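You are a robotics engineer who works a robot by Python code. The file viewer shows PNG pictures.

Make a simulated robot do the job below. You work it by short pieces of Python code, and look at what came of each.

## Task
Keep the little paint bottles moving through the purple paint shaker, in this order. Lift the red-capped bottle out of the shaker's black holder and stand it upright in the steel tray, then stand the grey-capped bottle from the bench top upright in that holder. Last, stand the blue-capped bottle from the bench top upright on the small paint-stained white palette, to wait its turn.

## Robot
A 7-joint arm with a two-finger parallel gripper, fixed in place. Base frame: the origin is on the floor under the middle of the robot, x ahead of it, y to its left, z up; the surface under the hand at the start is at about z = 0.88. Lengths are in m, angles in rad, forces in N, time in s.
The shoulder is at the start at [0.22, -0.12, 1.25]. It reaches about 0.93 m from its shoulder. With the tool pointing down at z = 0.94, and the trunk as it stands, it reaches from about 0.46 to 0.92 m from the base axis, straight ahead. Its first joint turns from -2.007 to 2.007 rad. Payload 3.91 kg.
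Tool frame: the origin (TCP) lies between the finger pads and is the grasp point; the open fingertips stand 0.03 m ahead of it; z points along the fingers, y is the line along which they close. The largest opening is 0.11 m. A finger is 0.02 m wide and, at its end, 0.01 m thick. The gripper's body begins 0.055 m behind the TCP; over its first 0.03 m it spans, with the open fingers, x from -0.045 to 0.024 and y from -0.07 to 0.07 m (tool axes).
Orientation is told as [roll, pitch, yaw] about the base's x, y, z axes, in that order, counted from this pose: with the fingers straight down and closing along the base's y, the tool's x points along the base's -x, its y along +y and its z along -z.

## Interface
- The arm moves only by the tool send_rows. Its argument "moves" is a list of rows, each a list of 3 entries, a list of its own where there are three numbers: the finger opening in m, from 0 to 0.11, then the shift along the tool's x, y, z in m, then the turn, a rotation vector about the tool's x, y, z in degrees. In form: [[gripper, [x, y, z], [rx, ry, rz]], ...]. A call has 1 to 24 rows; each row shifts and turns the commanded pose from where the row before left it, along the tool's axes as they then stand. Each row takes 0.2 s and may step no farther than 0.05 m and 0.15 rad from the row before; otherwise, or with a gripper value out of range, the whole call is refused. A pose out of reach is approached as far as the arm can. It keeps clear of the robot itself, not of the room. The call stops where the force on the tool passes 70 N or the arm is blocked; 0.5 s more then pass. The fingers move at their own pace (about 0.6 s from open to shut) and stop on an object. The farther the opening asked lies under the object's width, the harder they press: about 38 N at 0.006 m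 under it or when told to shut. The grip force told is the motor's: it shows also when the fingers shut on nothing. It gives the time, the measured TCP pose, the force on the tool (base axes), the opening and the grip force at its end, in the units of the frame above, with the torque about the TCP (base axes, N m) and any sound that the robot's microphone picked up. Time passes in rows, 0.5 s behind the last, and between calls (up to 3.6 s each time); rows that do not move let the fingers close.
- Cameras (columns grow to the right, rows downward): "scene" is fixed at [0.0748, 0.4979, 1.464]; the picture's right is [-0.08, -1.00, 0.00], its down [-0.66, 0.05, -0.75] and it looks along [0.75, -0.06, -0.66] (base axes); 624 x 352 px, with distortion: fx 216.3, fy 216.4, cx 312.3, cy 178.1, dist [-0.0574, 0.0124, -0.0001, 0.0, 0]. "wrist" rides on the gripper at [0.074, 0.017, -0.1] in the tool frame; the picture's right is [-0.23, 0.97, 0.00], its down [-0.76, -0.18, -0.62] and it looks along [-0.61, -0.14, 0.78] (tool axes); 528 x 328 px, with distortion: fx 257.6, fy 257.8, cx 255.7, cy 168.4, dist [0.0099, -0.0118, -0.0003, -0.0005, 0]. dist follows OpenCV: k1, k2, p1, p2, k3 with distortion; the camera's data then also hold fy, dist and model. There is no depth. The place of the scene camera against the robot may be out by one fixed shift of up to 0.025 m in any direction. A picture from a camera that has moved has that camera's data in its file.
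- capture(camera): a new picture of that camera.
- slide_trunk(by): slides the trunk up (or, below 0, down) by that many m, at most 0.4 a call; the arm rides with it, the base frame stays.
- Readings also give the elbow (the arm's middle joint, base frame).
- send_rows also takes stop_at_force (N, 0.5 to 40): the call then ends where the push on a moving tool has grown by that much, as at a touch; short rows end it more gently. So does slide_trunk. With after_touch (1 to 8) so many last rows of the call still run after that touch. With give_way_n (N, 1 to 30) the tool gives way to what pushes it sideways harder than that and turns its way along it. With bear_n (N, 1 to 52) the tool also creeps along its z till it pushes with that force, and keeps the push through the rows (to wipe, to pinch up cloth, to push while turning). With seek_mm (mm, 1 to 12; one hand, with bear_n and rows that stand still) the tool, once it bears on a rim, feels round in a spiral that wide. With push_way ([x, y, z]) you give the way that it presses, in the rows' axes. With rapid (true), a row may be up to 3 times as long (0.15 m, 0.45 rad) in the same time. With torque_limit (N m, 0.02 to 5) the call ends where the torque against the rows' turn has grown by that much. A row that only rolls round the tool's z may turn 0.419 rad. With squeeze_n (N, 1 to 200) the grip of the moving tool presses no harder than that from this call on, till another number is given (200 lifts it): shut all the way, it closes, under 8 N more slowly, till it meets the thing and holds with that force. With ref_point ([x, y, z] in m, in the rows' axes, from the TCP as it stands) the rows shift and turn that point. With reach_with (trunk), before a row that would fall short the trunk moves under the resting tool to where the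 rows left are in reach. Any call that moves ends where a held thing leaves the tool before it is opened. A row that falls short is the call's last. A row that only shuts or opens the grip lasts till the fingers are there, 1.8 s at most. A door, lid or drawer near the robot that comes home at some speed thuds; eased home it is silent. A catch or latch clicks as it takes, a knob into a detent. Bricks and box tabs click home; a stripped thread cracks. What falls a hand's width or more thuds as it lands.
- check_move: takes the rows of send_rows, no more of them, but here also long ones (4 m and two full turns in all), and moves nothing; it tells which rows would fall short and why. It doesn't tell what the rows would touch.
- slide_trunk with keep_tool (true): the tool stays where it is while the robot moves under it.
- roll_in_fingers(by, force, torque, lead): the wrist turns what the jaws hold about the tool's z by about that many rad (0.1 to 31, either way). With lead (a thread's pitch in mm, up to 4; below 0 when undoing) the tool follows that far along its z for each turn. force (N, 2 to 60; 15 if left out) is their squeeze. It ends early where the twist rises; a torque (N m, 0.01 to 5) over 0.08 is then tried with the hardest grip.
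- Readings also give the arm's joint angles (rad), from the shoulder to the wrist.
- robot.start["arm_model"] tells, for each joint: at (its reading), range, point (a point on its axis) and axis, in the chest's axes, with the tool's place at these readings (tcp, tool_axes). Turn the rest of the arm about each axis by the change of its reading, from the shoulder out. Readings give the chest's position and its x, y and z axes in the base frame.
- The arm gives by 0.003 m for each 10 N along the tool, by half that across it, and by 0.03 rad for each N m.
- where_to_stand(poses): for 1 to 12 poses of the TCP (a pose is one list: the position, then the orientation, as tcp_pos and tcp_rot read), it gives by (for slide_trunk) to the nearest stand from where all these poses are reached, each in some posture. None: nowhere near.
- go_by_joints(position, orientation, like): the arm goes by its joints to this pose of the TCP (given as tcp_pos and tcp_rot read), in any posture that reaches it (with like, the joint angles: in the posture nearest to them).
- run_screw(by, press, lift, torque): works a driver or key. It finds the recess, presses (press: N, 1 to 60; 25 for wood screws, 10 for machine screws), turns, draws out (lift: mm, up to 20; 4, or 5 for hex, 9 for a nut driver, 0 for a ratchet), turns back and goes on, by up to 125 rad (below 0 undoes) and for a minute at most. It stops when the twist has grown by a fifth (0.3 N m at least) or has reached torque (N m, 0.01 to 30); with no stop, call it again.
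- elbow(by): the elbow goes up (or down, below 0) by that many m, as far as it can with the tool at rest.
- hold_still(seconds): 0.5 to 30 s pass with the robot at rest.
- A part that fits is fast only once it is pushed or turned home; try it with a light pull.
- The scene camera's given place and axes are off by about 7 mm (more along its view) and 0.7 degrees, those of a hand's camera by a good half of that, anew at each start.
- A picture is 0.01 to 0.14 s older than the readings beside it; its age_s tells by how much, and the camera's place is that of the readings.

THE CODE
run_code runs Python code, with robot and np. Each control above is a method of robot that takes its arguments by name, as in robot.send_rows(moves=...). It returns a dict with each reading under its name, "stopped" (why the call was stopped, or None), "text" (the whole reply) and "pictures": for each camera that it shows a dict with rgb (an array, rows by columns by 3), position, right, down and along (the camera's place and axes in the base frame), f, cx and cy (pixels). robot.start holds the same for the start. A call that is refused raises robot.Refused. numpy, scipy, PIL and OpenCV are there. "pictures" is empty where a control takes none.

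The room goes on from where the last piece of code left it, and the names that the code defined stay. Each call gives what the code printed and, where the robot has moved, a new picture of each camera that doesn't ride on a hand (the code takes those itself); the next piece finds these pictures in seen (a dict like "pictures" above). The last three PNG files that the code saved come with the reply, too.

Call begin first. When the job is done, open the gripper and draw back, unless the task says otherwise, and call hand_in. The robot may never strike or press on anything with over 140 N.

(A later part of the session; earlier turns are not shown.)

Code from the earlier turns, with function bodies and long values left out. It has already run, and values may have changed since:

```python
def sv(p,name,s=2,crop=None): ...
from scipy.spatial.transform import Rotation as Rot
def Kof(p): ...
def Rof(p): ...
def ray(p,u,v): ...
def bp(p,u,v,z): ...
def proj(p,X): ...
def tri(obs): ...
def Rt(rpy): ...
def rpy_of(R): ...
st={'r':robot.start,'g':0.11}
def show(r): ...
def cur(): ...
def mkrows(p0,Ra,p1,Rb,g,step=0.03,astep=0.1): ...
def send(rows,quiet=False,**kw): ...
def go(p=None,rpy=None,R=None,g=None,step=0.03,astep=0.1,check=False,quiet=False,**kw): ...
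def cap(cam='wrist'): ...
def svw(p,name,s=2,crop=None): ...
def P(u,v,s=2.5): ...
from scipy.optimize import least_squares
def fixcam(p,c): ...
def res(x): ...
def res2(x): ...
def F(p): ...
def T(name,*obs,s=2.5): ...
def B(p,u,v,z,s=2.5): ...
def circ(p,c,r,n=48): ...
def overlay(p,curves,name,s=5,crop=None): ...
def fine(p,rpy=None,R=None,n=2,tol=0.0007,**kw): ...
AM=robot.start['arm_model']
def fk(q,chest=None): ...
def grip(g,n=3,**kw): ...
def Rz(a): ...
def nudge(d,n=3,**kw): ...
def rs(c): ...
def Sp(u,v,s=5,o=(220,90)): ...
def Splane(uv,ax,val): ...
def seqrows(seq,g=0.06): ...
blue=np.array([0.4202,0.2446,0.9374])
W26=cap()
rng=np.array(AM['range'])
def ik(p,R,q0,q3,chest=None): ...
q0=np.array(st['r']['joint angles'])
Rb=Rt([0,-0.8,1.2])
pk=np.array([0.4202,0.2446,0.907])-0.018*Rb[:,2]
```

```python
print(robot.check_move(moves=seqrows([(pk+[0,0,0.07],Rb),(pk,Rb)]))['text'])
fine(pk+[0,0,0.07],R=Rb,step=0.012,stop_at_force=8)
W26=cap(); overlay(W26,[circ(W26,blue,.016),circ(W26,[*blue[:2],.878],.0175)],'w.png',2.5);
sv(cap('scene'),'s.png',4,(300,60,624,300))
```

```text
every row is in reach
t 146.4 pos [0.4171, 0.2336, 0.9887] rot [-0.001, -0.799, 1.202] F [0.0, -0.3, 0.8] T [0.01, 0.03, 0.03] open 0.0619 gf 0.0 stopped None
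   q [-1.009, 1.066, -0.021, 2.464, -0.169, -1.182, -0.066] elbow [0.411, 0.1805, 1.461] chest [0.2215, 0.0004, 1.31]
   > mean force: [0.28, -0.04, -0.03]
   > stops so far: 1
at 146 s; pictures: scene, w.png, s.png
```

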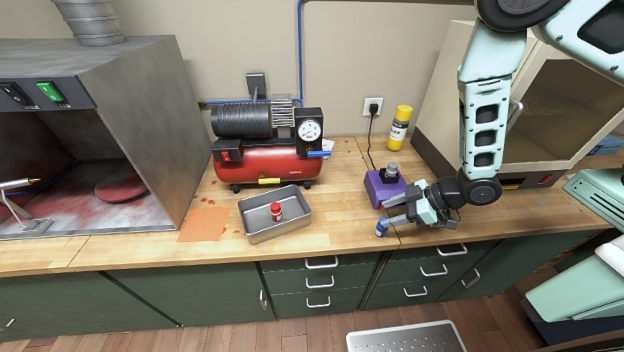

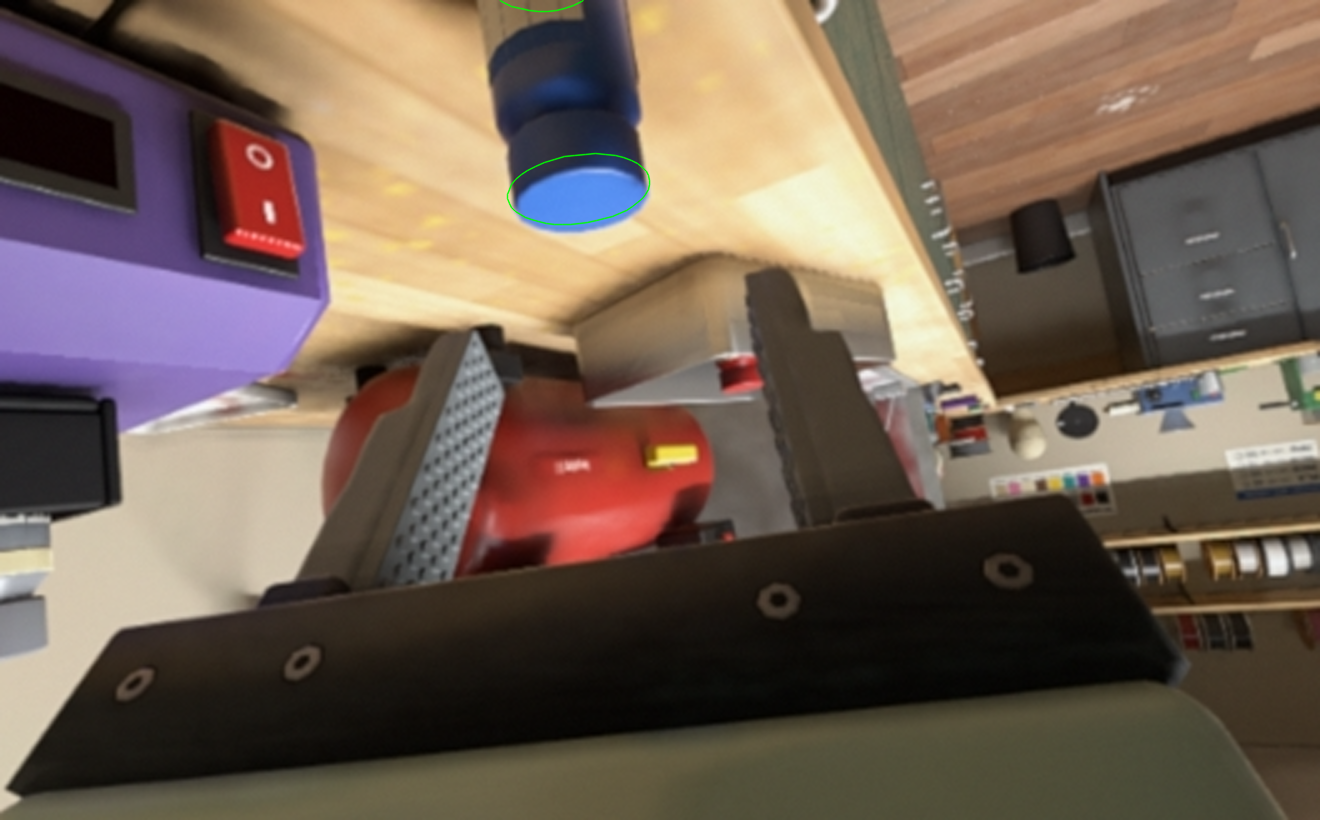

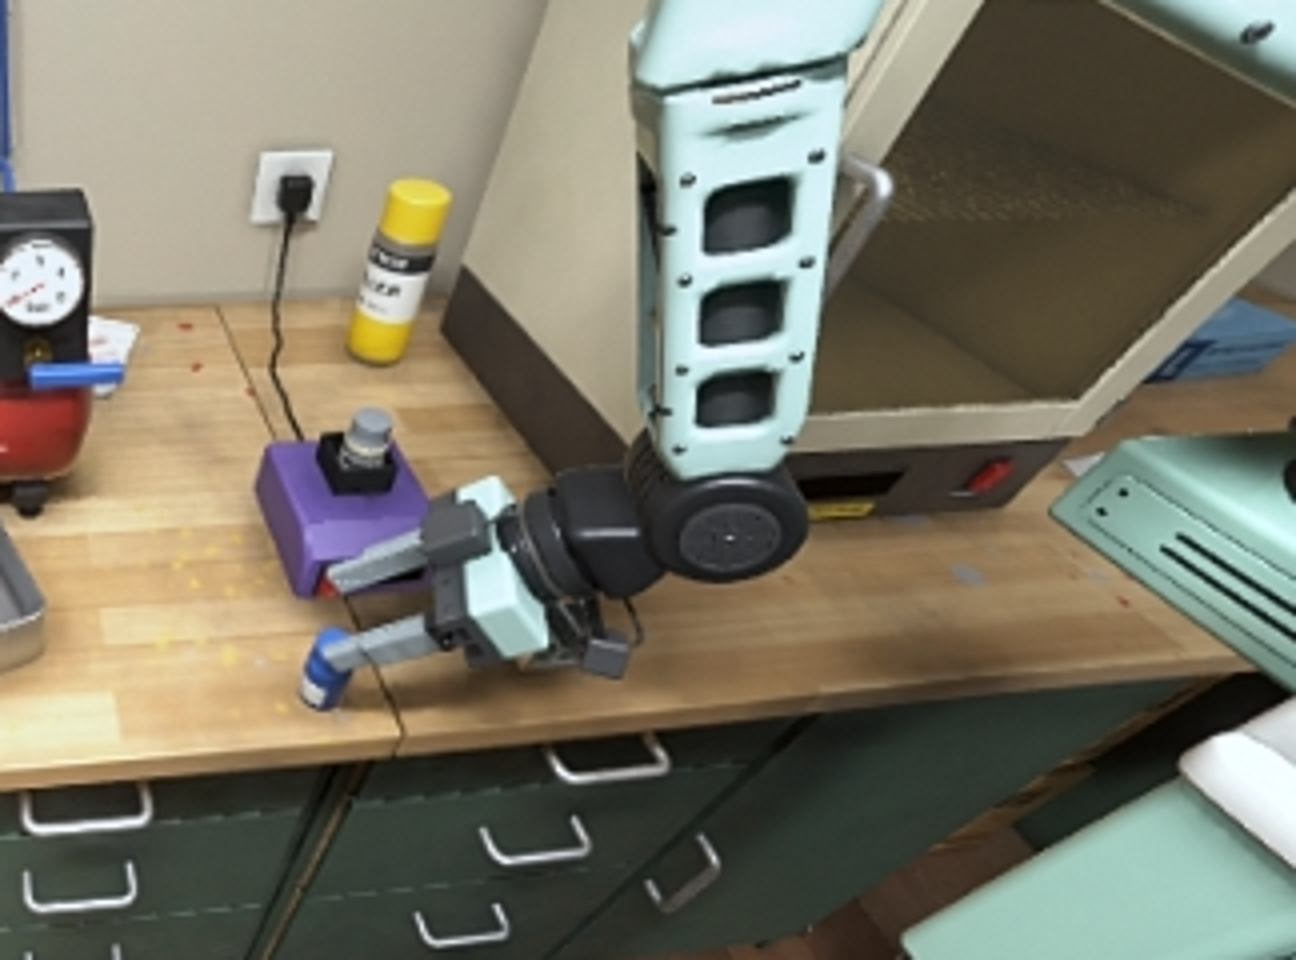

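```python
fine(pk+[0,0,0.002],R=Rb,step=0.008,stop_at_force=5)
W27=cap(); overlay(W27,[circ(W27,blue,.016),circ(W27,[*blue[:2],.878],.0175)],'w.png',2.5);
sv(cap('scene'),'s.png',6,(340,150,520,280))
```

```text
t 151.6 pos [0.4169, 0.2325, 0.9213] rot [-0.001, -0.799, 1.202] F [-0.4, 0.3, -1.0] T [-0.01, 0.02, 0.0] open 0.0619 gf 0.0 stopped None
   q [-1.0, 1.274, -0.012, 2.332, -0.161, -1.257, -0.087] elbow [0.4227, 0.1948, 1.3877] chest [0.2215, 0.0004, 1.31]
   > mean force: [-0.23, 0.34, -0.18]
   > stops so far: 1
at 152 s; pictures: scene, w.png, s.png
```

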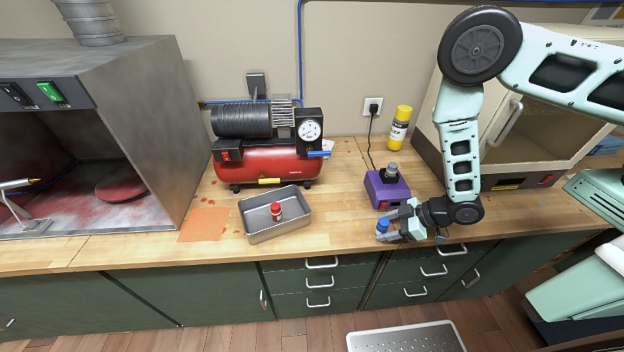

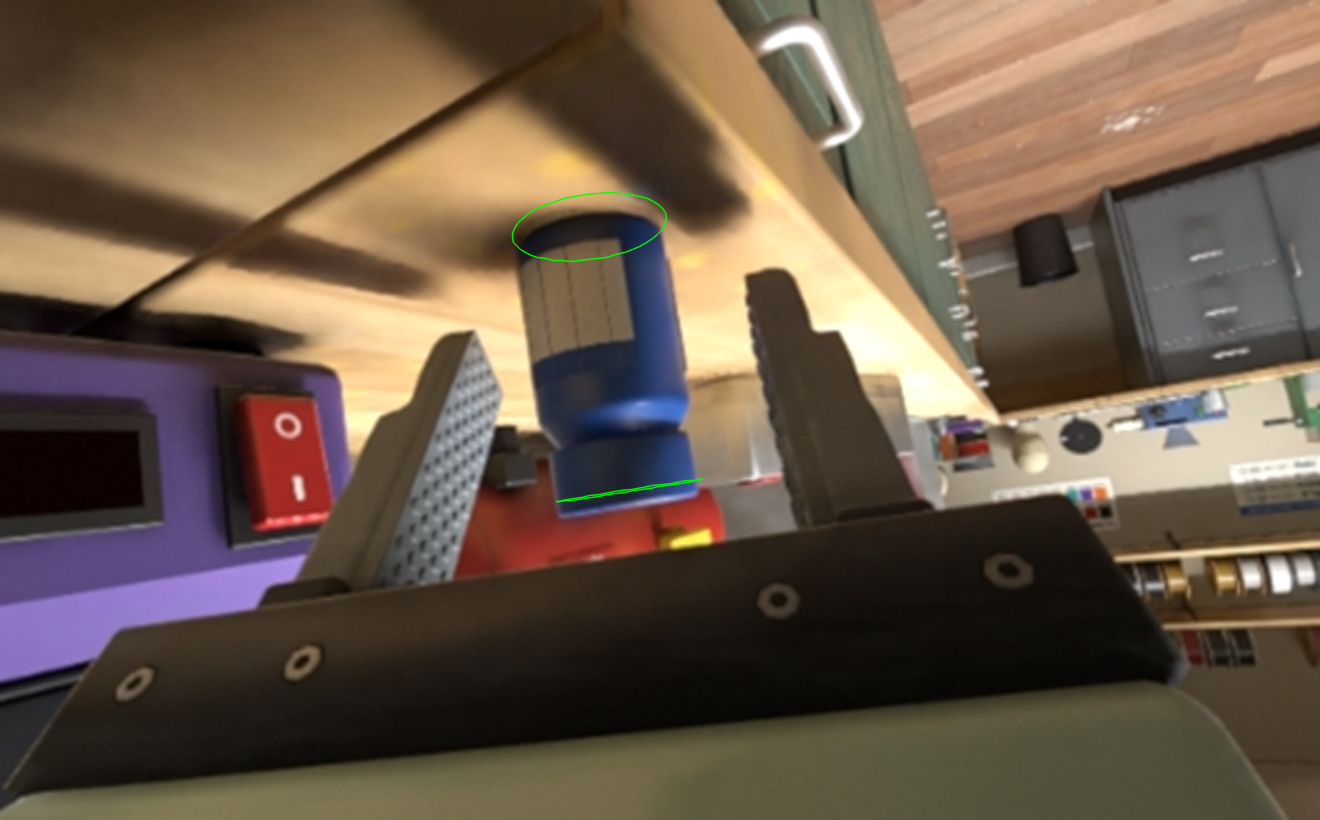

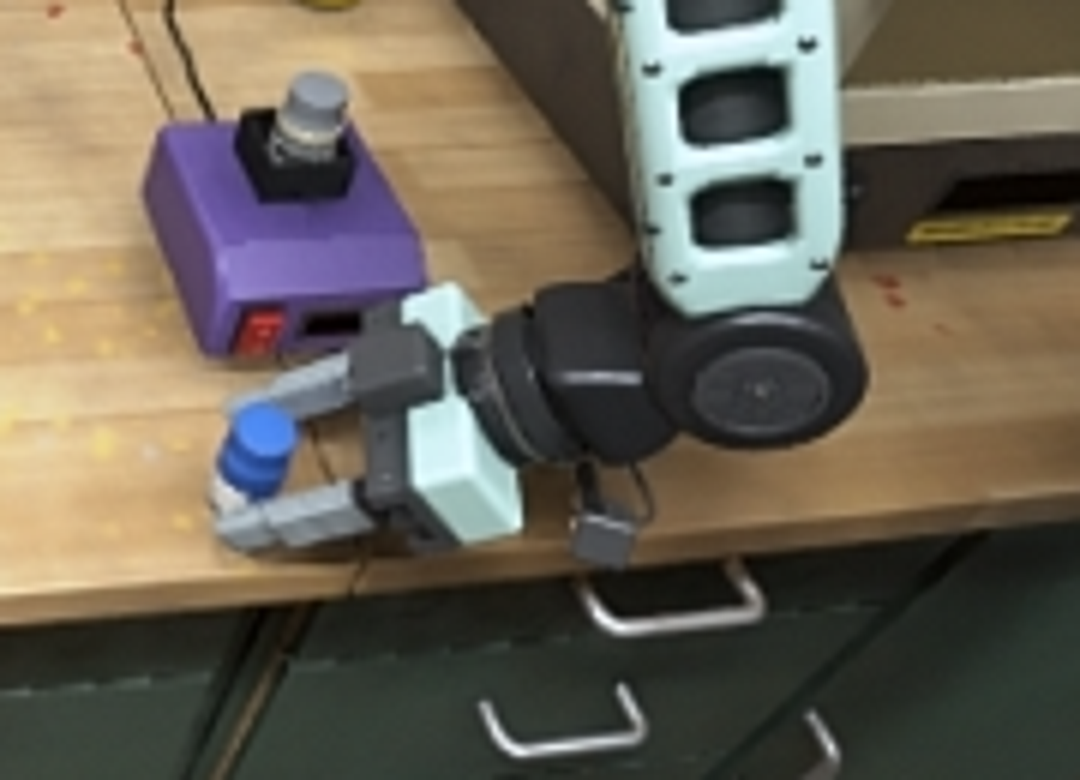

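```python
r=grip(0.0,4,squeeze_n=20)
Wg=cap(); sv(Wg,'w0.png',2.5)
pgb,Rgb=cur()
if 0.028<r['opening']<0.040:
    go(pgb+[0,0,0.02],step=0.005,stop_at_force=8)
    if not st['r']['stopped']: go(pgb+[0.01,0.015,0.07],step=0.01,stop_at_force=8)
    Wh=cap(); sv(Wh,'w.png',2.5)
sv(cap('scene'),'s.png',6,(340,150,520,280))
```

```text
t 154.2 pos [0.4171, 0.2327, 0.9213] rot [0.004, -0.796, 1.196] F [-1.0, 0.1, 2.1] T [0.03, -0.01, 0.01] open 0.0318 gf 18.2 stopped None
   q [-0.997, 1.274, -0.009, 2.332, -0.161, -1.253, -0.086] elbow [0.4227, 0.1948, 1.3877] chest [0.2214, 0.0004, 1.31]
   > mean force: [-0.26, 0.09, 0.81]
   > joints allow a turn about the tool's z of: [3.491, -1.745]
   > stops so far: 1
t 155.8 pos [0.415, 0.232, 0.9419] rot [0.004, -0.796, 1.196] F [0.3, -0.2, -0.5] T [-0.01, 0.02, 0.01] open 0.0318 gf 18.0 stopped None
   q [-0.997, 1.215, -0.005, 2.377, -0.157, -1.241, -0.086] elbow [0.4216, 0.1948, 1.4058] chest [0.2215, 0.0004, 1.31]
   > joints allow a turn about the tool's z of: [3.665, -1.745]
   > stops so far: 1
t 158.3 pos [0.4255, 0.2462, 0.9904] rot [0.004, -0.796, 1.196] F [0.3, -0.3, 0.2] T [0.02, -0.02, -0.02] open 0.0318 gf 17.6 stopped None
   q [-1.0, 1.058, -0.014, 2.419, -0.171, -1.127, -0.059] elbow [0.4091, 0.1726, 1.4663] chest [0.221, -0.0, 1.311]
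   > joints allow a turn about the tool's z of: [4.189, -1.92]
   > stops so far: 1
at 158 s; pictures: scene, w0.png, w.png, s.png
```

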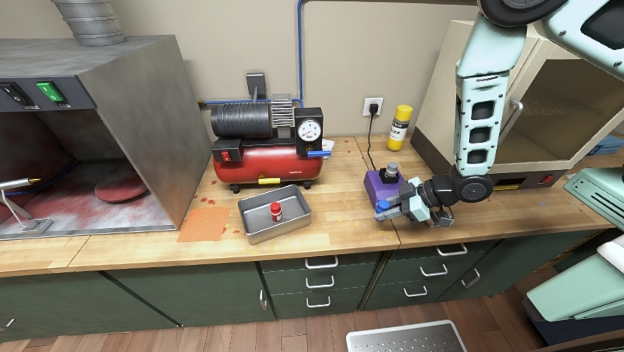

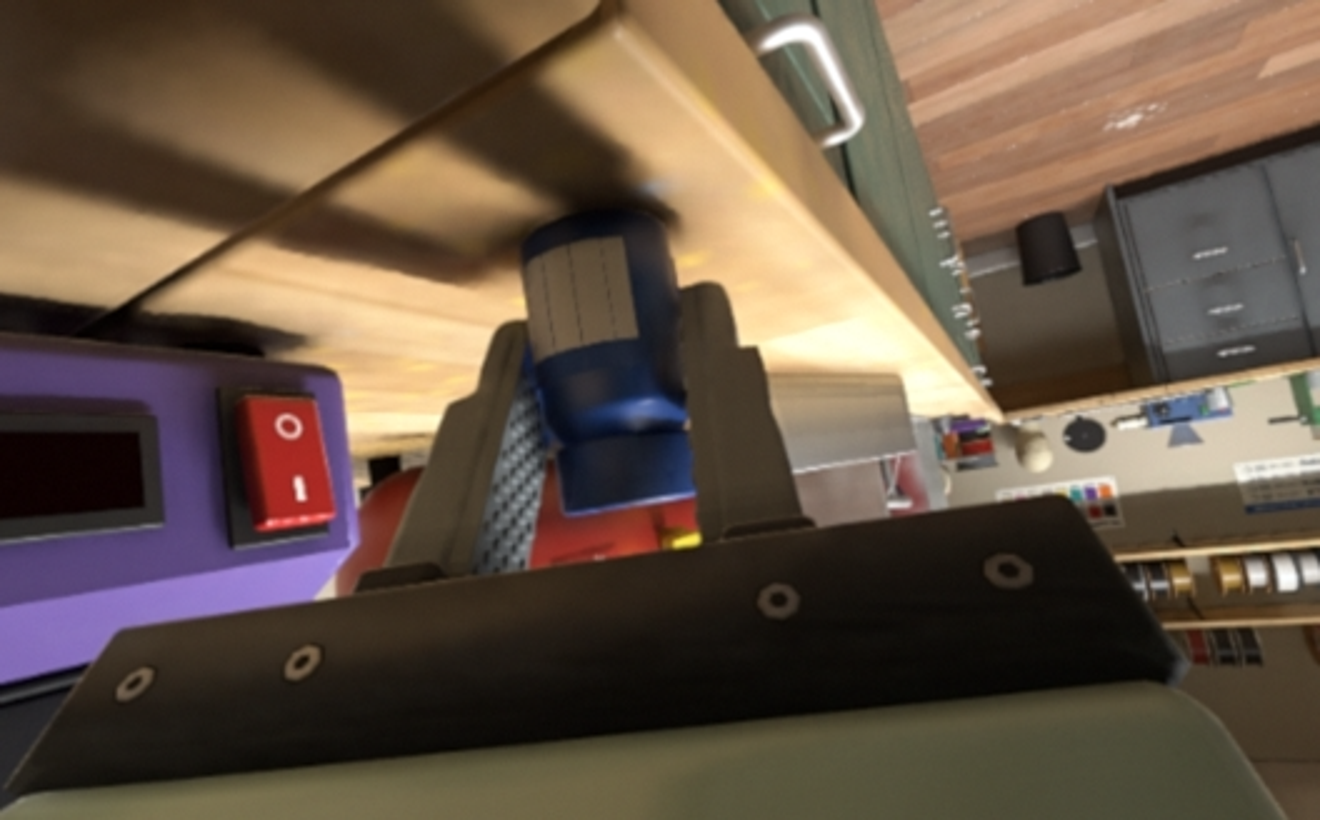

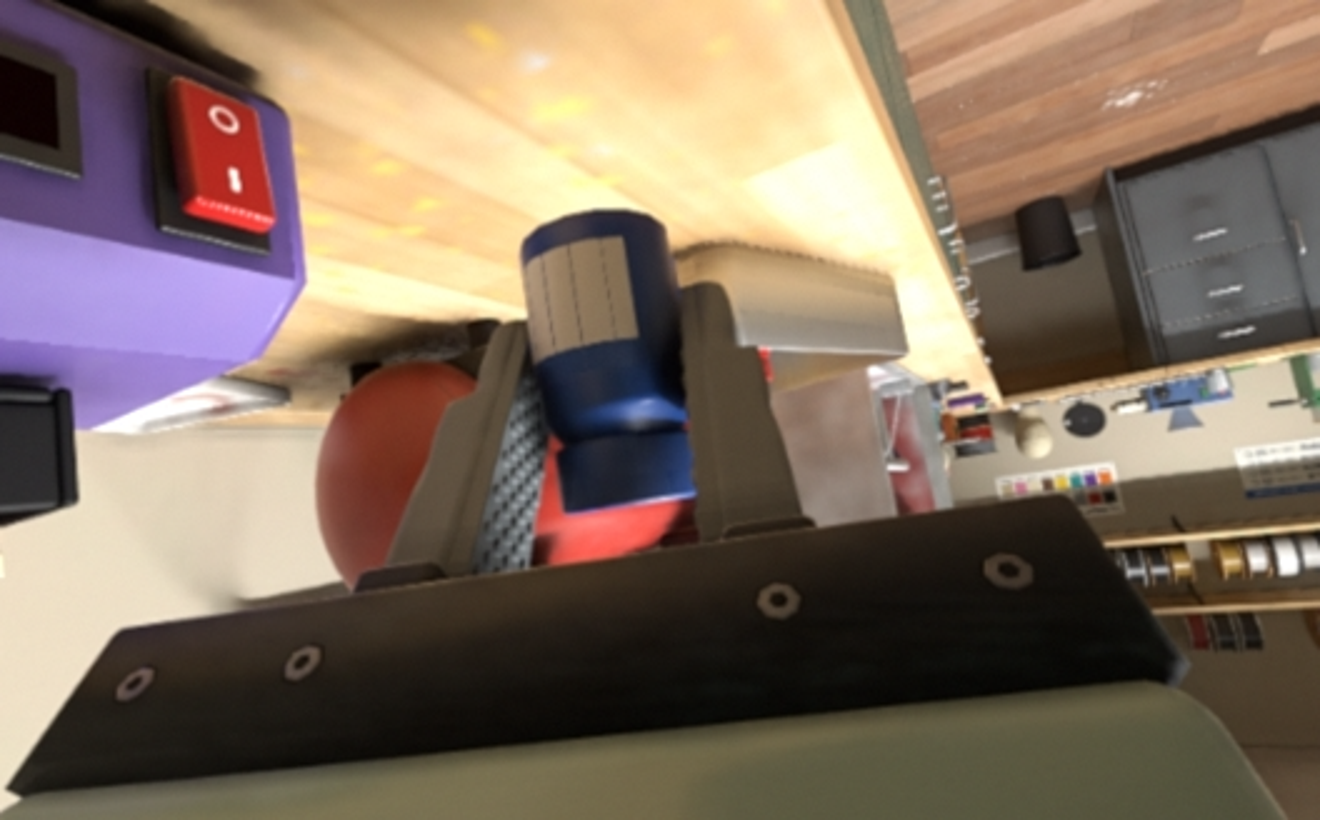

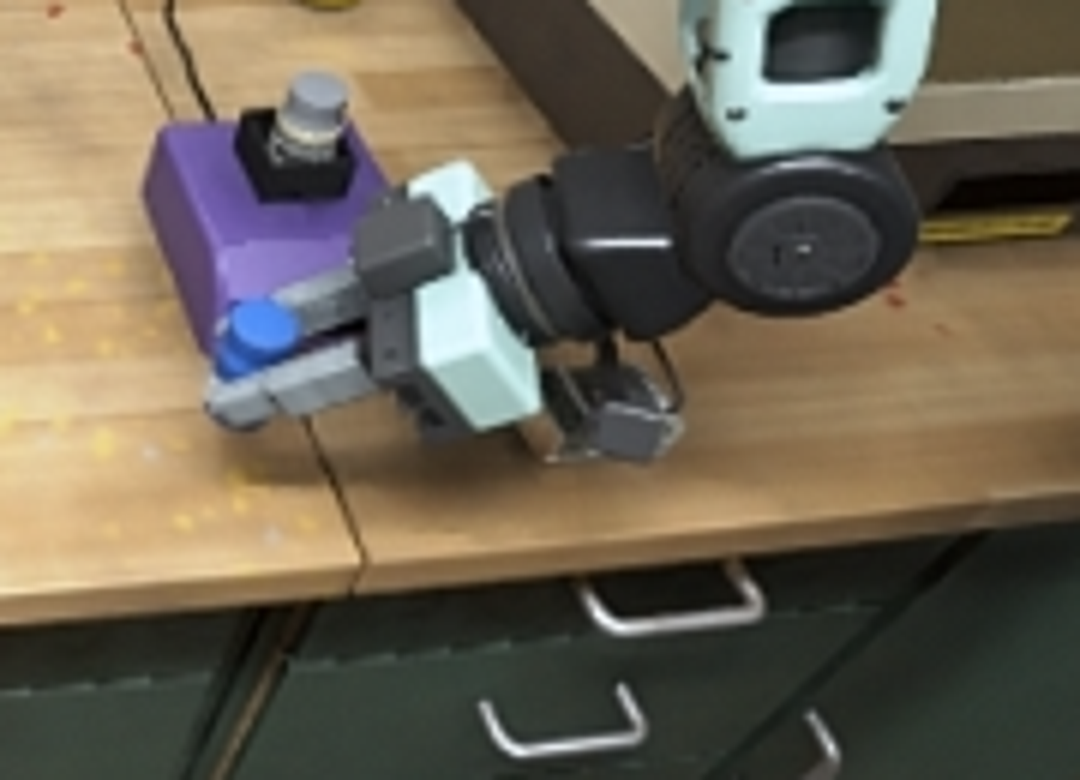

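```python
WhB=Wh
def Rbl(yaw): return Rz(yaw-1.196)@Rgb
def ovd():
    _,_,pts=fk(st['r']['joint angles']); 
    def dist(X): return np.linalg.norm(np.maximum(0,np.maximum(np.array([0.553,-0.55,0.88])-X,X-np.array([0.95,-0.065,1.38]))))
    return min(dist(a+(b-a)*t) for a,b in ((pts[1],pts[3]),(pts[3],pts[5])) for t in np.linspace(0,1,20))
for p_,y_ in (([0.50,0.285,1.065],1.1),([0.60,0.275,1.10],0.9),([0.68,0.28,1.10],0.75)):
    r=go(p_,R=Rbl(y_),step=0.012,astep=0.04); print('oven dist',ovd())
    if r['stopped'] or ovd()<0.13: break
W28=cap(); sv(W28,'w.png',2.5)
```

```text
t 160.8 pos [0.5019, 0.2842, 1.0665] rot [0.005, -0.797, 1.1] F [0.5, 0.3, 0.2] T [-0.01, 0.0, 0.01] open 0.0318 gf 18.2 stopped None
   q [-0.922, 0.81, -0.019, 2.309, -0.216, -0.777, 0.03] elbow [0.404, 0.1217, 1.5458] chest [0.2211, -0.0, 1.311]
   > joints allow a turn about the tool's z of: [5.061, -1.396]
   > stops so far: 1
oven dist 0.24276325664294643
t 163.3 pos [0.5998, 0.2757, 1.1019] rot [-0.001, -0.796, 0.899] F [0.3, -0.2, -0.4] T [-0.01, 0.0, 0.03] open 0.0318 gf 18.5 stopped None
   q [-0.831, 0.745, -0.066, 2.162, -0.209, -0.572, 0.126] elbow [0.4157, 0.0883, 1.5647] chest [0.2211, -0.0011, 1.31]
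   > joints allow a turn about the tool's z of: [5.236, -4.363]
   > stops so far: 1
oven dist 0.2126165184304125
t 165.2 pos [0.6814, 0.2809, 1.0977] rot [0.002, -0.798, 0.755] F [-0.3, -0.5, 0.2] T [-0.02, 0.03, 0.03] open 0.0318 gf 18.1 stopped None
   q [-0.764, 0.82, -0.079, 1.951, -0.176, -0.436, 0.171] elbow [0.4399, 0.0873, 1.5408] chest [0.2212, -0.001, 1.31]
   > joints allow a turn about the tool's z of: [5.236, -5.061]
   > stops so far: 1
oven dist 0.20248513072885746
at 165 s; pictures: scene, w.png
```

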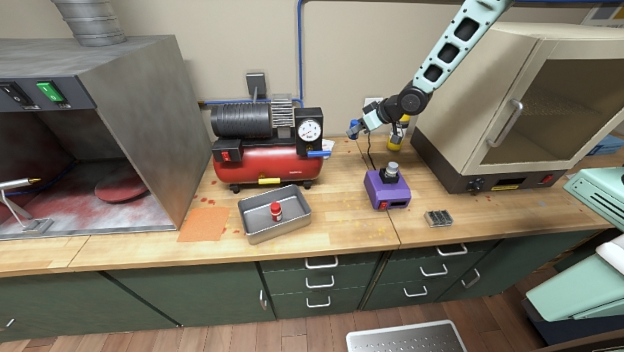

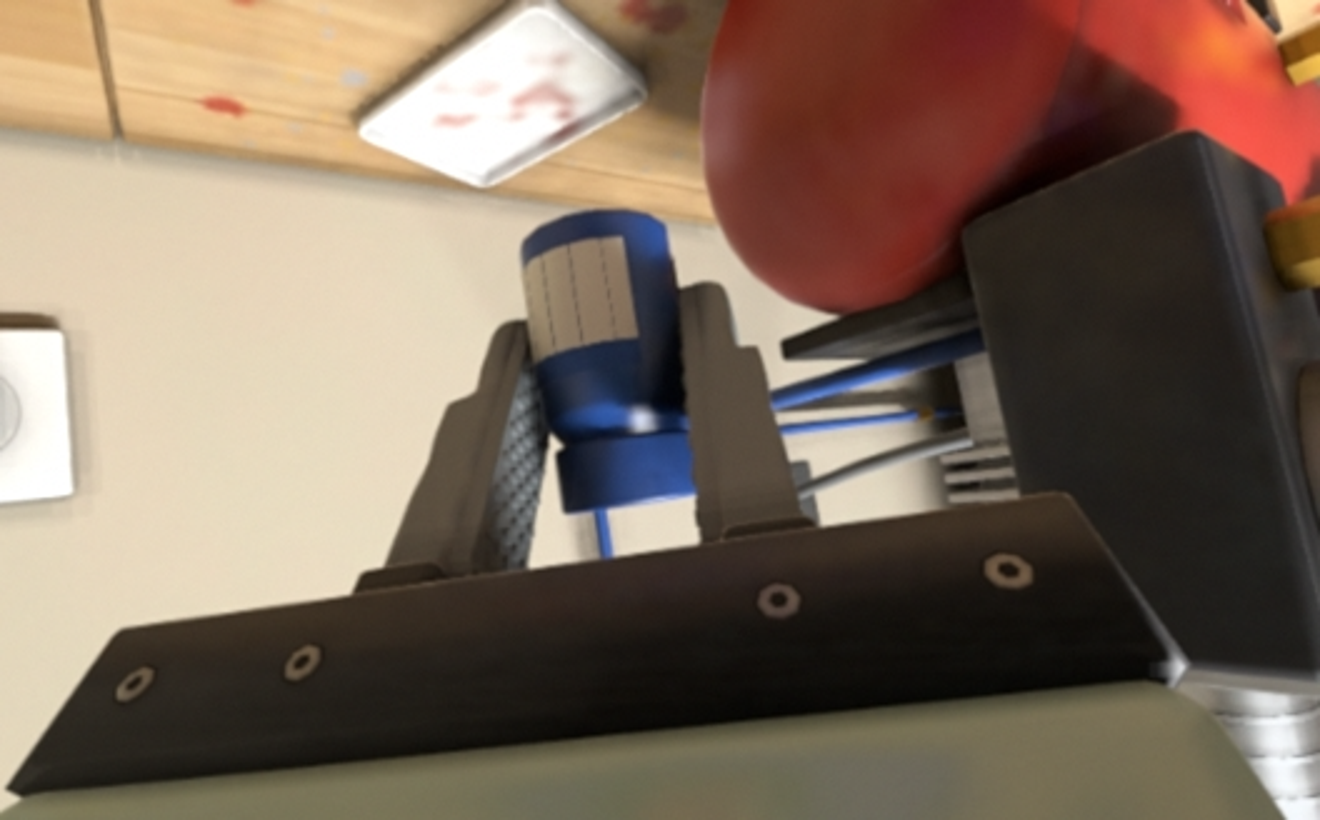

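```python
print([B(W28,u,v,0.891) for u,v in [(360,130),(485,187),(645,97)]])
r=go([0.76,0.295,1.08],R=Rbl(0.72),step=0.012,astep=0.04); print('oven dist',ovd())
r=robot.slide_trunk(by=-0.10,keep_tool=True); st['r']=r; show(r); print('oven dist',ovd())
Rpl=Rbl(0.72)
off=Rz(0.72-1.196)@(np.array([0.4202,0.2446,0])-np.array([pgb[0],pgb[1],0])); print(off)
pl=np.array([0.881,0.370,0.924])-off
print(pl,robot.check_move(moves=seqrows([(pl+[-0.04,-0.035,0.10],Rpl),(pl+[0,0,0.04],Rpl),(pl-[0,0,0.01],Rpl)],g=0.0))['text'])
W29=cap(); sv(W29,'w.png',2.5)
```

```text
[array([0.9239, 0.3014, 0.891 ]), array([0.9646, 0.3897, 0.891 ]), array([0.8404, 0.4405, 0.891 ])]
t 167.0 pos [0.7619, 0.2962, 1.0806] rot [0.006, -0.794, 0.723] F [-0.5, -0.2, -1.1] T [0.0, 0.01, -0.01] open 0.0318 gf 18.1 stopped None
   q [-0.642, 0.958, -0.009, 1.663, -0.262, -0.281, 0.195] elbow [0.4867, 0.0808, 1.4981] chest [0.2214, -0.001, 1.3099]
   > joints allow a turn about the tool's z of: [5.411, -5.236]
   > stops so far: 1
oven dist 0.17719459765135095
t 169.2 pos [0.76, 0.2958, 1.0813] rot [0.004, -0.795, 0.722] F [-0.1, 0.5, 0.4] T [-0.01, -0.01, -0.03] open 0.0318 gf 19.2 stopped None
   q [-0.592, 0.756, 0.065, 1.691, -0.344, -0.103, 0.251] elbow [0.461, 0.044, 1.4616] chest [0.2215, 0.0011, 1.2082]
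   > stops so far: 1
oven dist 0.15522498825177683
[0.0082 0.0092 0.    ]
[0.8728 0.3608 0.924 ] every row is in reach
at 169 s; pictures: scene, w.png
```

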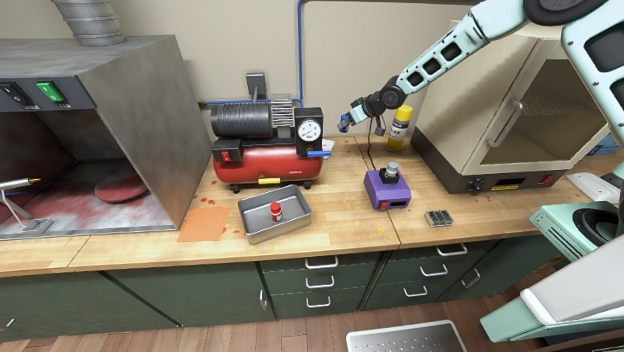

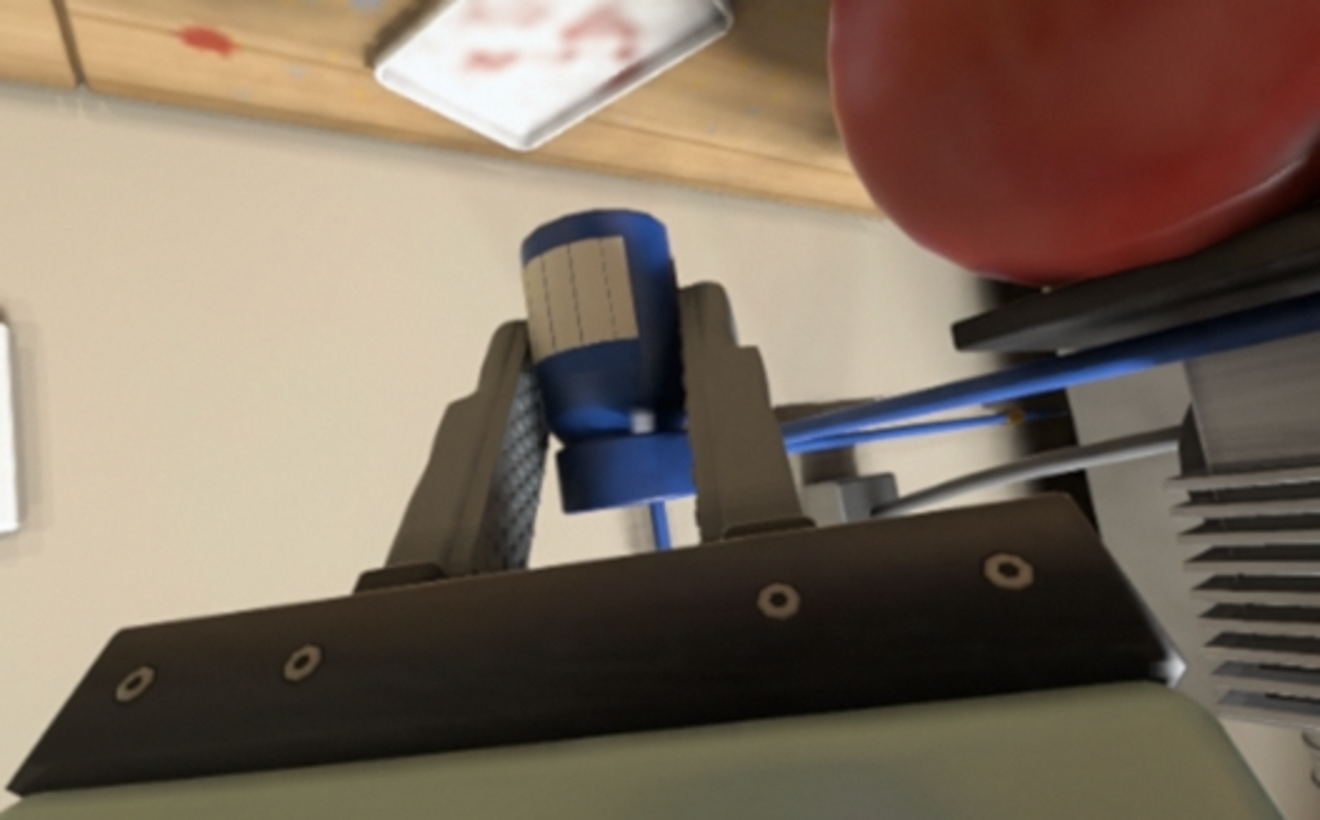

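```python
Rpl=Rbl(0.66)
off=Rz(0.66-1.196)@(np.array([0.4202,0.2446,0])-np.array([pgb[0],pgb[1],0]))
pl=np.array([0.881,0.370,0.924])-off
for p_ in ([0.80,0.31,1.05],[0.835,0.332,1.01],pl+[-0.01,-0.008,0.055]):
    r=go(p_,R=Rpl,step=0.008,astep=0.03,stop_at_force=8); print('oven dist',ovd())
    if r['stopped'] or ovd()<0.125: break
st['r']=robot.hold_still(seconds=0.5)
W30=cap(); overlay(W30,[circ(W30,[0.881,0.370,.883],.017)],'w.png',2.5);
sv(cap('scene'),'s.png',4,(280,0,624,240))
```

```text
t 171.7 pos [0.8007, 0.3114, 1.049] rot [0.005, -0.799, 0.658] F [0.7, -0.2, -0.4] T [0.01, -0.01, 0.0] open 0.0318 gf 18.6 stopped None
   q [-0.628, 0.892, 0.007, 1.515, -0.297, -0.07, 0.274] elbow [0.4771, 0.0689, 1.4217] chest [0.2216, 0.0012, 1.2082]
   > joints allow a turn about the tool's z of: [5.411, -5.411]
   > stops so far: 1
oven dist 0.15396260981607807
t 174.6 pos [0.8354, 0.3287, 1.0093] rot [0.005, -0.797, 0.66] F [-0.5, 0.6, -0.1] T [0.03, -0.01, -0.02] open 0.0318 gf 18.4 stopped None
   q [-0.597, 1.047, 0.045, 1.316, -0.314, -0.019, 0.258] elbow [0.508, 0.0779, 1.3672] chest [0.2217, 0.0012, 1.2082]
   > joints allow a turn about the tool's z of: [5.585, -5.411]
   > stops so far: 1
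oven dist 0.14458518843118007
t 177.0 pos [0.8597, 0.3533, 0.9781] rot [0.005, -0.799, 0.66] F [-0.1, -0.2, 0.1] T [0.02, 0.0, -0.01] open 0.0318 gf 17.8 stopped None
   q [-0.595, 1.19, 0.075, 1.1, -0.321, 0.058, 0.243] elbow [0.525, 0.0892, 1.3142] chest [0.2217, 0.0012, 1.2082]
   > joints allow a turn about the tool's z of: [4.189, -4.014]
   > stops so far: 1
oven dist 0.1446716850986915
at 178 s; pictures: scene, w.png, s.png
```

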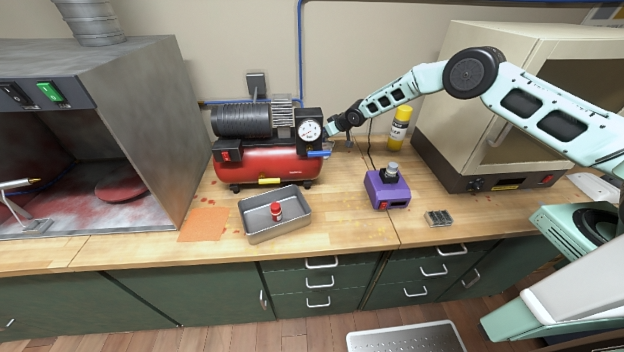

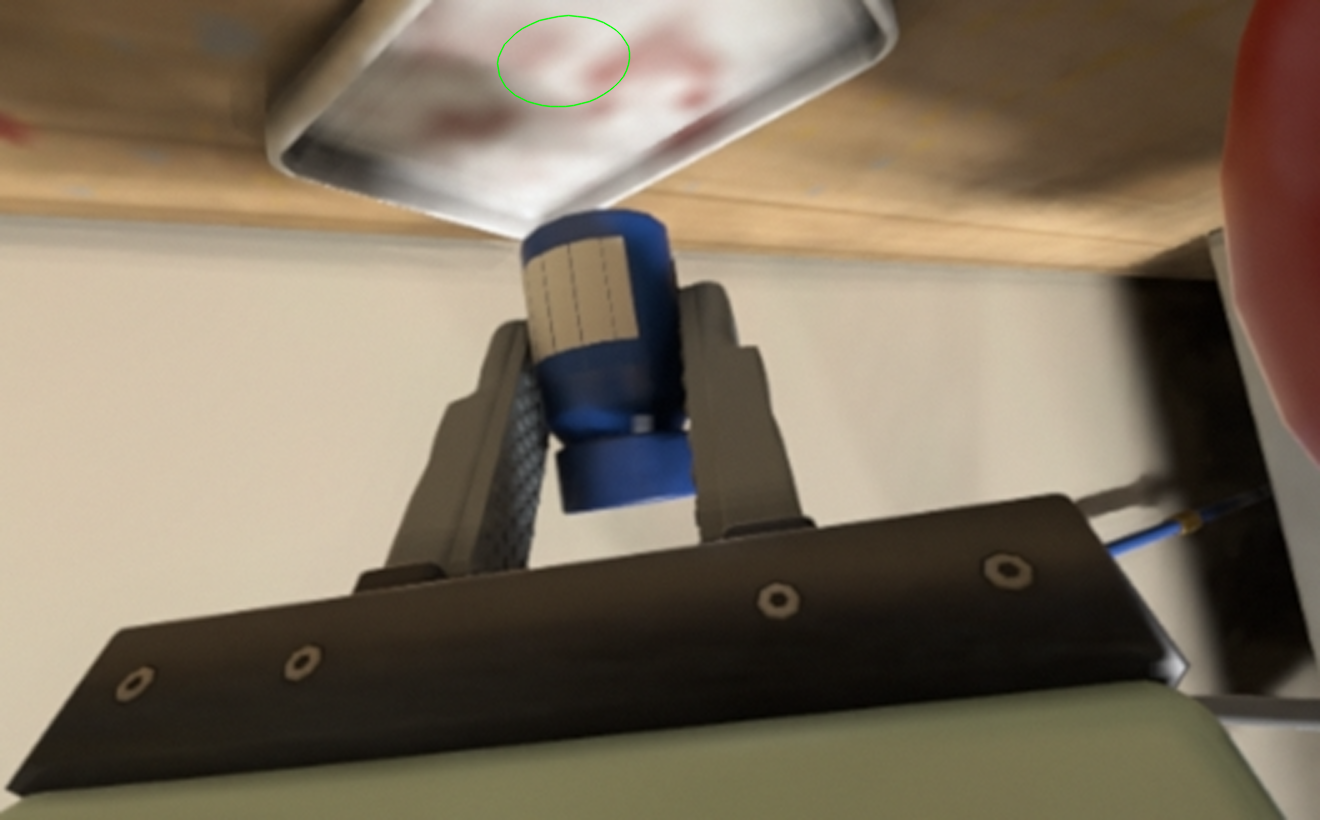

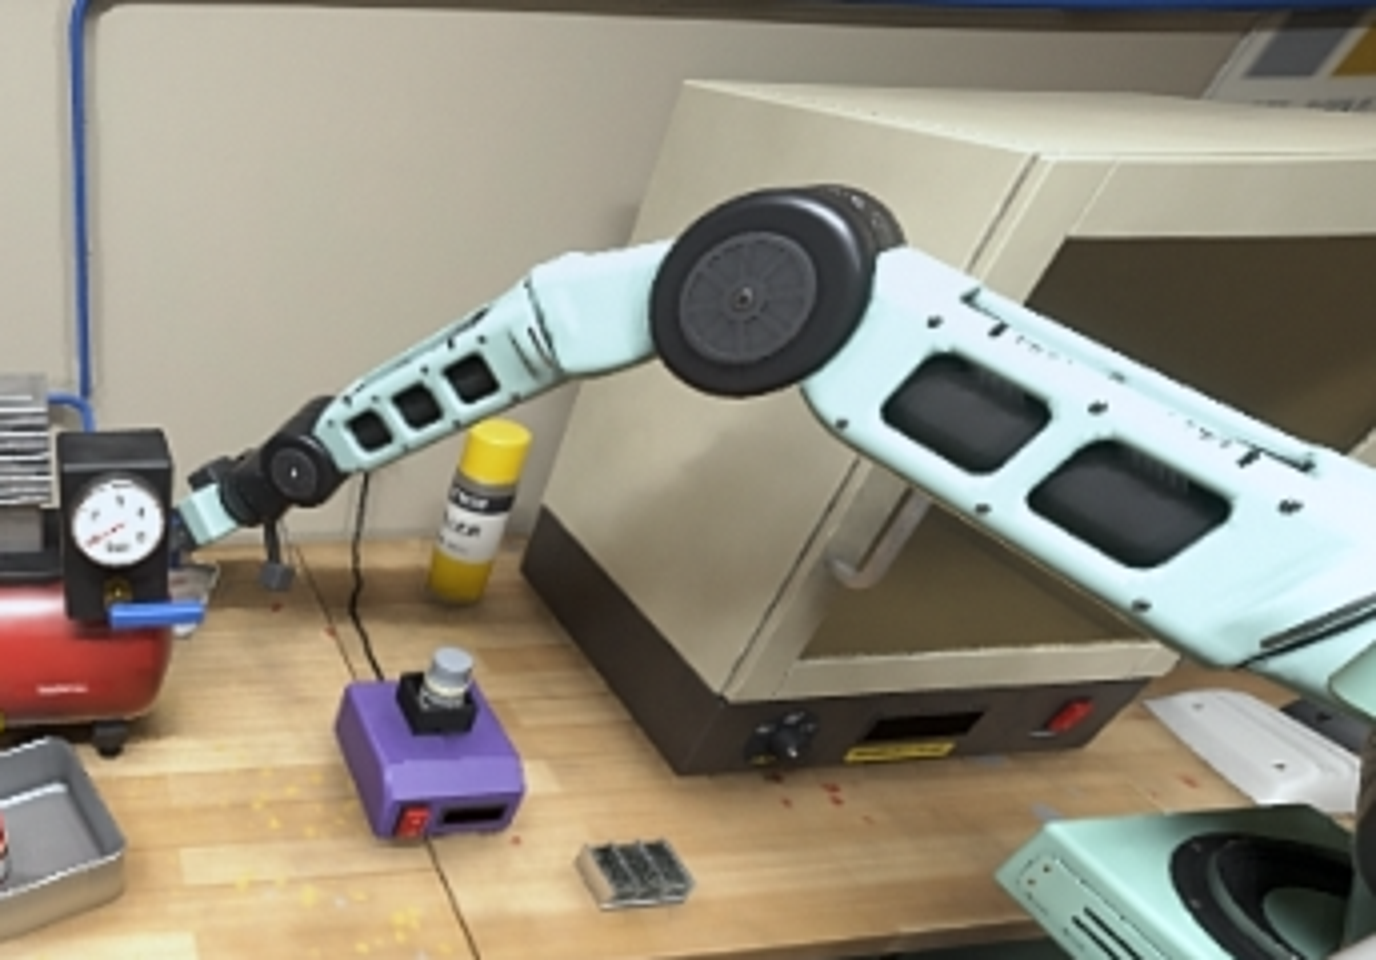

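```python
fine(pl+[0,0,0.018],R=Rpl,step=0.008,stop_at_force=5); print(ovd())
if not st['r']['stopped']:
    R=cur()[1]; d=[float(x) for x in R.T@np.array([0,0,-0.002])]
    r=send([[0.0,d,[0,0,0]]]*14,stop_at_force=3)
    st['r']=robot.hold_still(seconds=0.6); show(st['r'])
W31=cap(); sv(W31,'w.png',2.5)
sv(cap('scene'),'s.png',8,(290,90,420,190))
```

```text
t 181.2 pos [0.8723, 0.3621, 0.9423] rot [0.008, -0.796, 0.657] F [0.6, 0.0, -0.7] T [0.02, -0.02, 0.02] open 0.0318 gf 17.9 stopped None
   q [-0.586, 1.309, 0.101, 0.949, -0.326, 0.094, 0.223] elbow [0.5323, 0.0933, 1.2709] chest [0.2218, 0.0012, 1.2082]
   > mean force: [0.13, 0.01, -0.5]
   > stops so far: 1
0.14253690214207634
t 184.0 pos [0.8733, 0.3634, 0.9262] rot [0.005, -0.796, 0.66] F [-0.4, 0.2, 1.3] T [-0.02, -0.01, 0.02] open 0.0318 gf 17.8 stopped stopped in row 11: the force on the tool changed by as much as was asked; the commanded pose now lies on the row's line, as far along as the tool got
   q [-0.59, 1.349, 0.098, 0.915, -0.325, 0.087, 0.223] elbow [0.5357, 0.0962, 1.2565] chest [0.2217, 0.0012, 1.2082]
   > joints allow a turn about the tool's z of: [4.014, -3.84]
   > stops so far: 1
   > stopped in row 11: the force on the tool changed by as much as was asked; the commanded pose now lies on the row's line, as far along as the tool got
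t 184.6 pos [0.873, 0.363, 0.9265] rot [0.008, -0.795, 0.661] F [-0.3, 0.4, 0.4] T [0.01, -0.01, 0.01] open 0.0318 gf 18.4 stopped None
   q [-0.59, 1.347, 0.098, 0.92, -0.325, 0.086, 0.222] elbow [0.5346, 0.095, 1.2555] chest [0.2217, 0.0013, 1.2082]
   > mean force: [0.2, 0.85, 1.25]
   > stops so far: 1
at 185 s; pictures: scene, w.png, s.png
```

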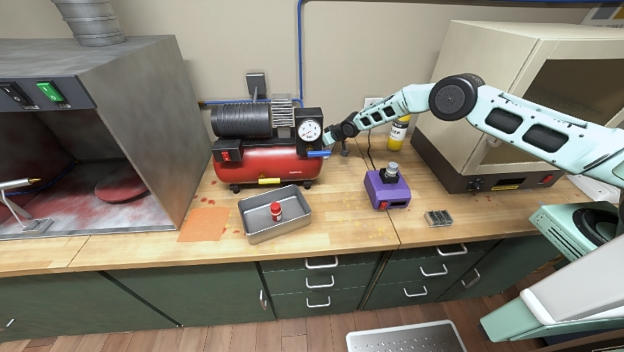

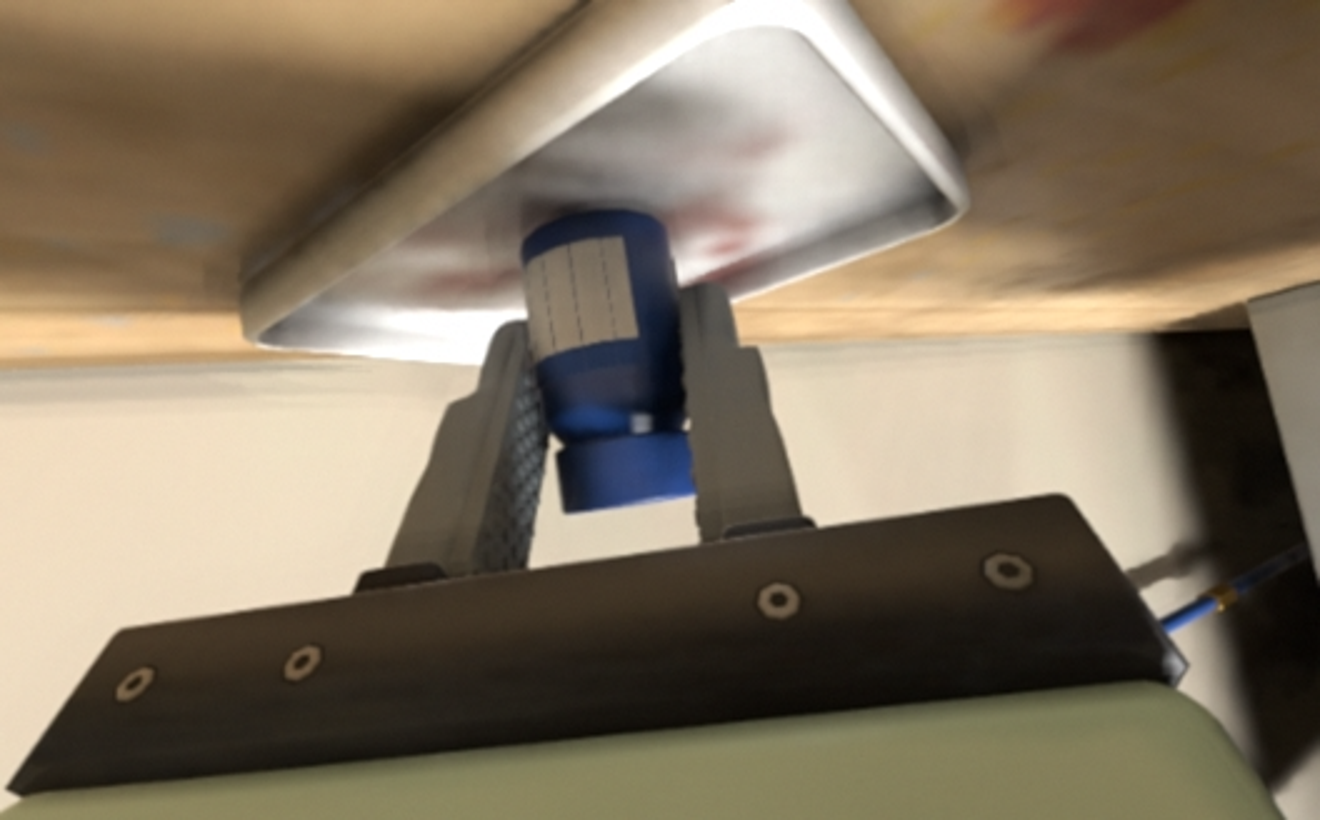

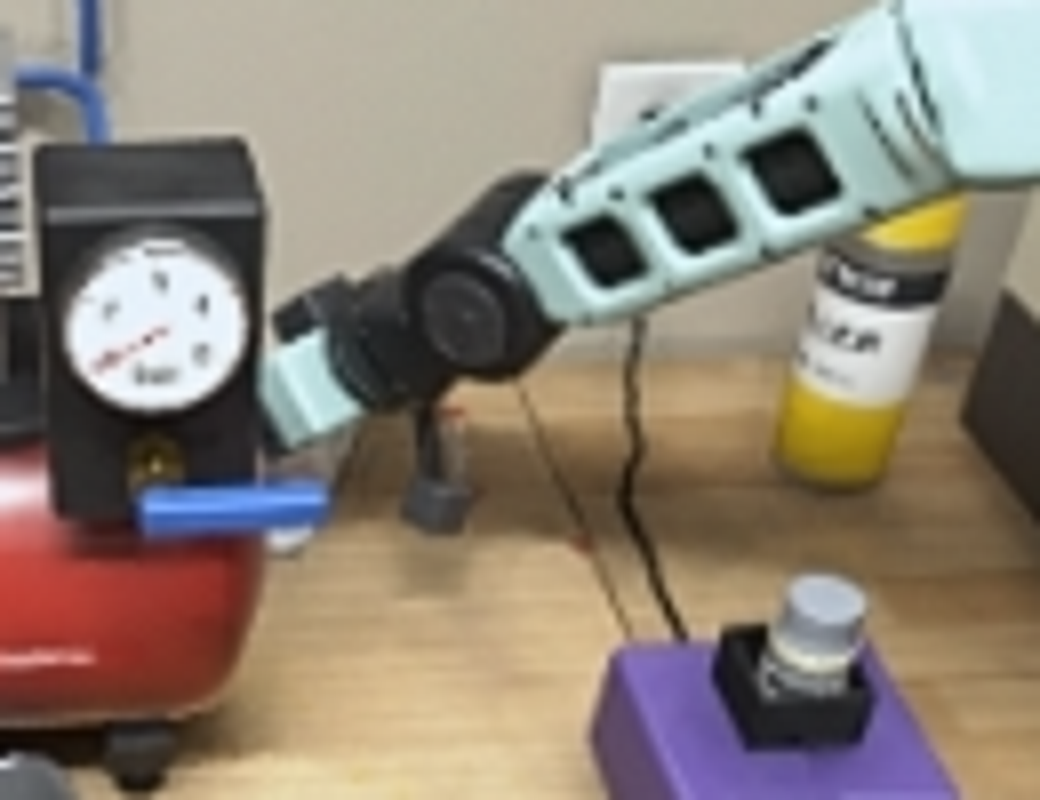

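```python
grip(0.038,2,quiet=True); grip(0.058,2)
p0,R=cur()
go(p0-0.075*R[:,2],step=0.008,stop_at_force=6); print(ovd())
W32=cap(); sv(W32,'w.png',2.5)
if not st['r']['stopped']:
    go([0.78,0.30,1.04],step=0.012); print(ovd())
    st['r']=robot.hold_still(seconds=0.5)
    W33=cap(); sv(W33,'w2.png',2.5)
```

```text
t 186.7 pos [0.8732, 0.3625, 0.9266] rot [0.009, -0.794, 0.658] F [-0.6, 0.5, 0.0] T [-0.02, 0.0, -0.02] open 0.0582 gf 0.0 stopped None
   q [-0.586, 1.347, 0.103, 0.918, -0.326, 0.087, 0.22] elbow [0.5354, 0.093, 1.2588] chest [0.2217, 0.0012, 1.2082]
   > mean force: [-0.21, 0.08, -0.03]
   > joints allow a turn about the tool's z of: [4.014, -3.84]
   > stops so far: 1
t 190.1 pos [0.8312, 0.33, 0.9789] rot [0.009, -0.794, 0.658] F [-0.5, 0.0, 0.2] T [-0.02, 0.01, 0.0] open 0.0582 gf 0.0 stopped None
   q [-0.616, 1.096, 0.019, 1.312, -0.29, -0.065, 0.253] elbow [0.5117, 0.0888, 1.3495] chest [0.2216, 0.0012, 1.2082]
   > joints allow a turn about the tool's z of: [5.411, -5.411]
   > stops so far: 1
0.1492323760093438
t 192.1 pos [0.7786, 0.3021, 1.0395] rot [0.008, -0.794, 0.658] F [0.1, 0.5, -0.5] T [-0.03, -0.05, 0.0] open 0.0582 gf 0.0 stopped None
   q [-0.663, 0.862, -0.031, 1.62, -0.253, -0.14, 0.257] elbow [0.469, 0.0706, 1.4302] chest [0.2216, 0.0012, 1.2082]
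   > joints allow a turn about the tool's z of: [5.411, -5.411]
   > stops so far: 1
0.16411071517817646
at 193 s; pictures: scene, w.png, w2.png
```

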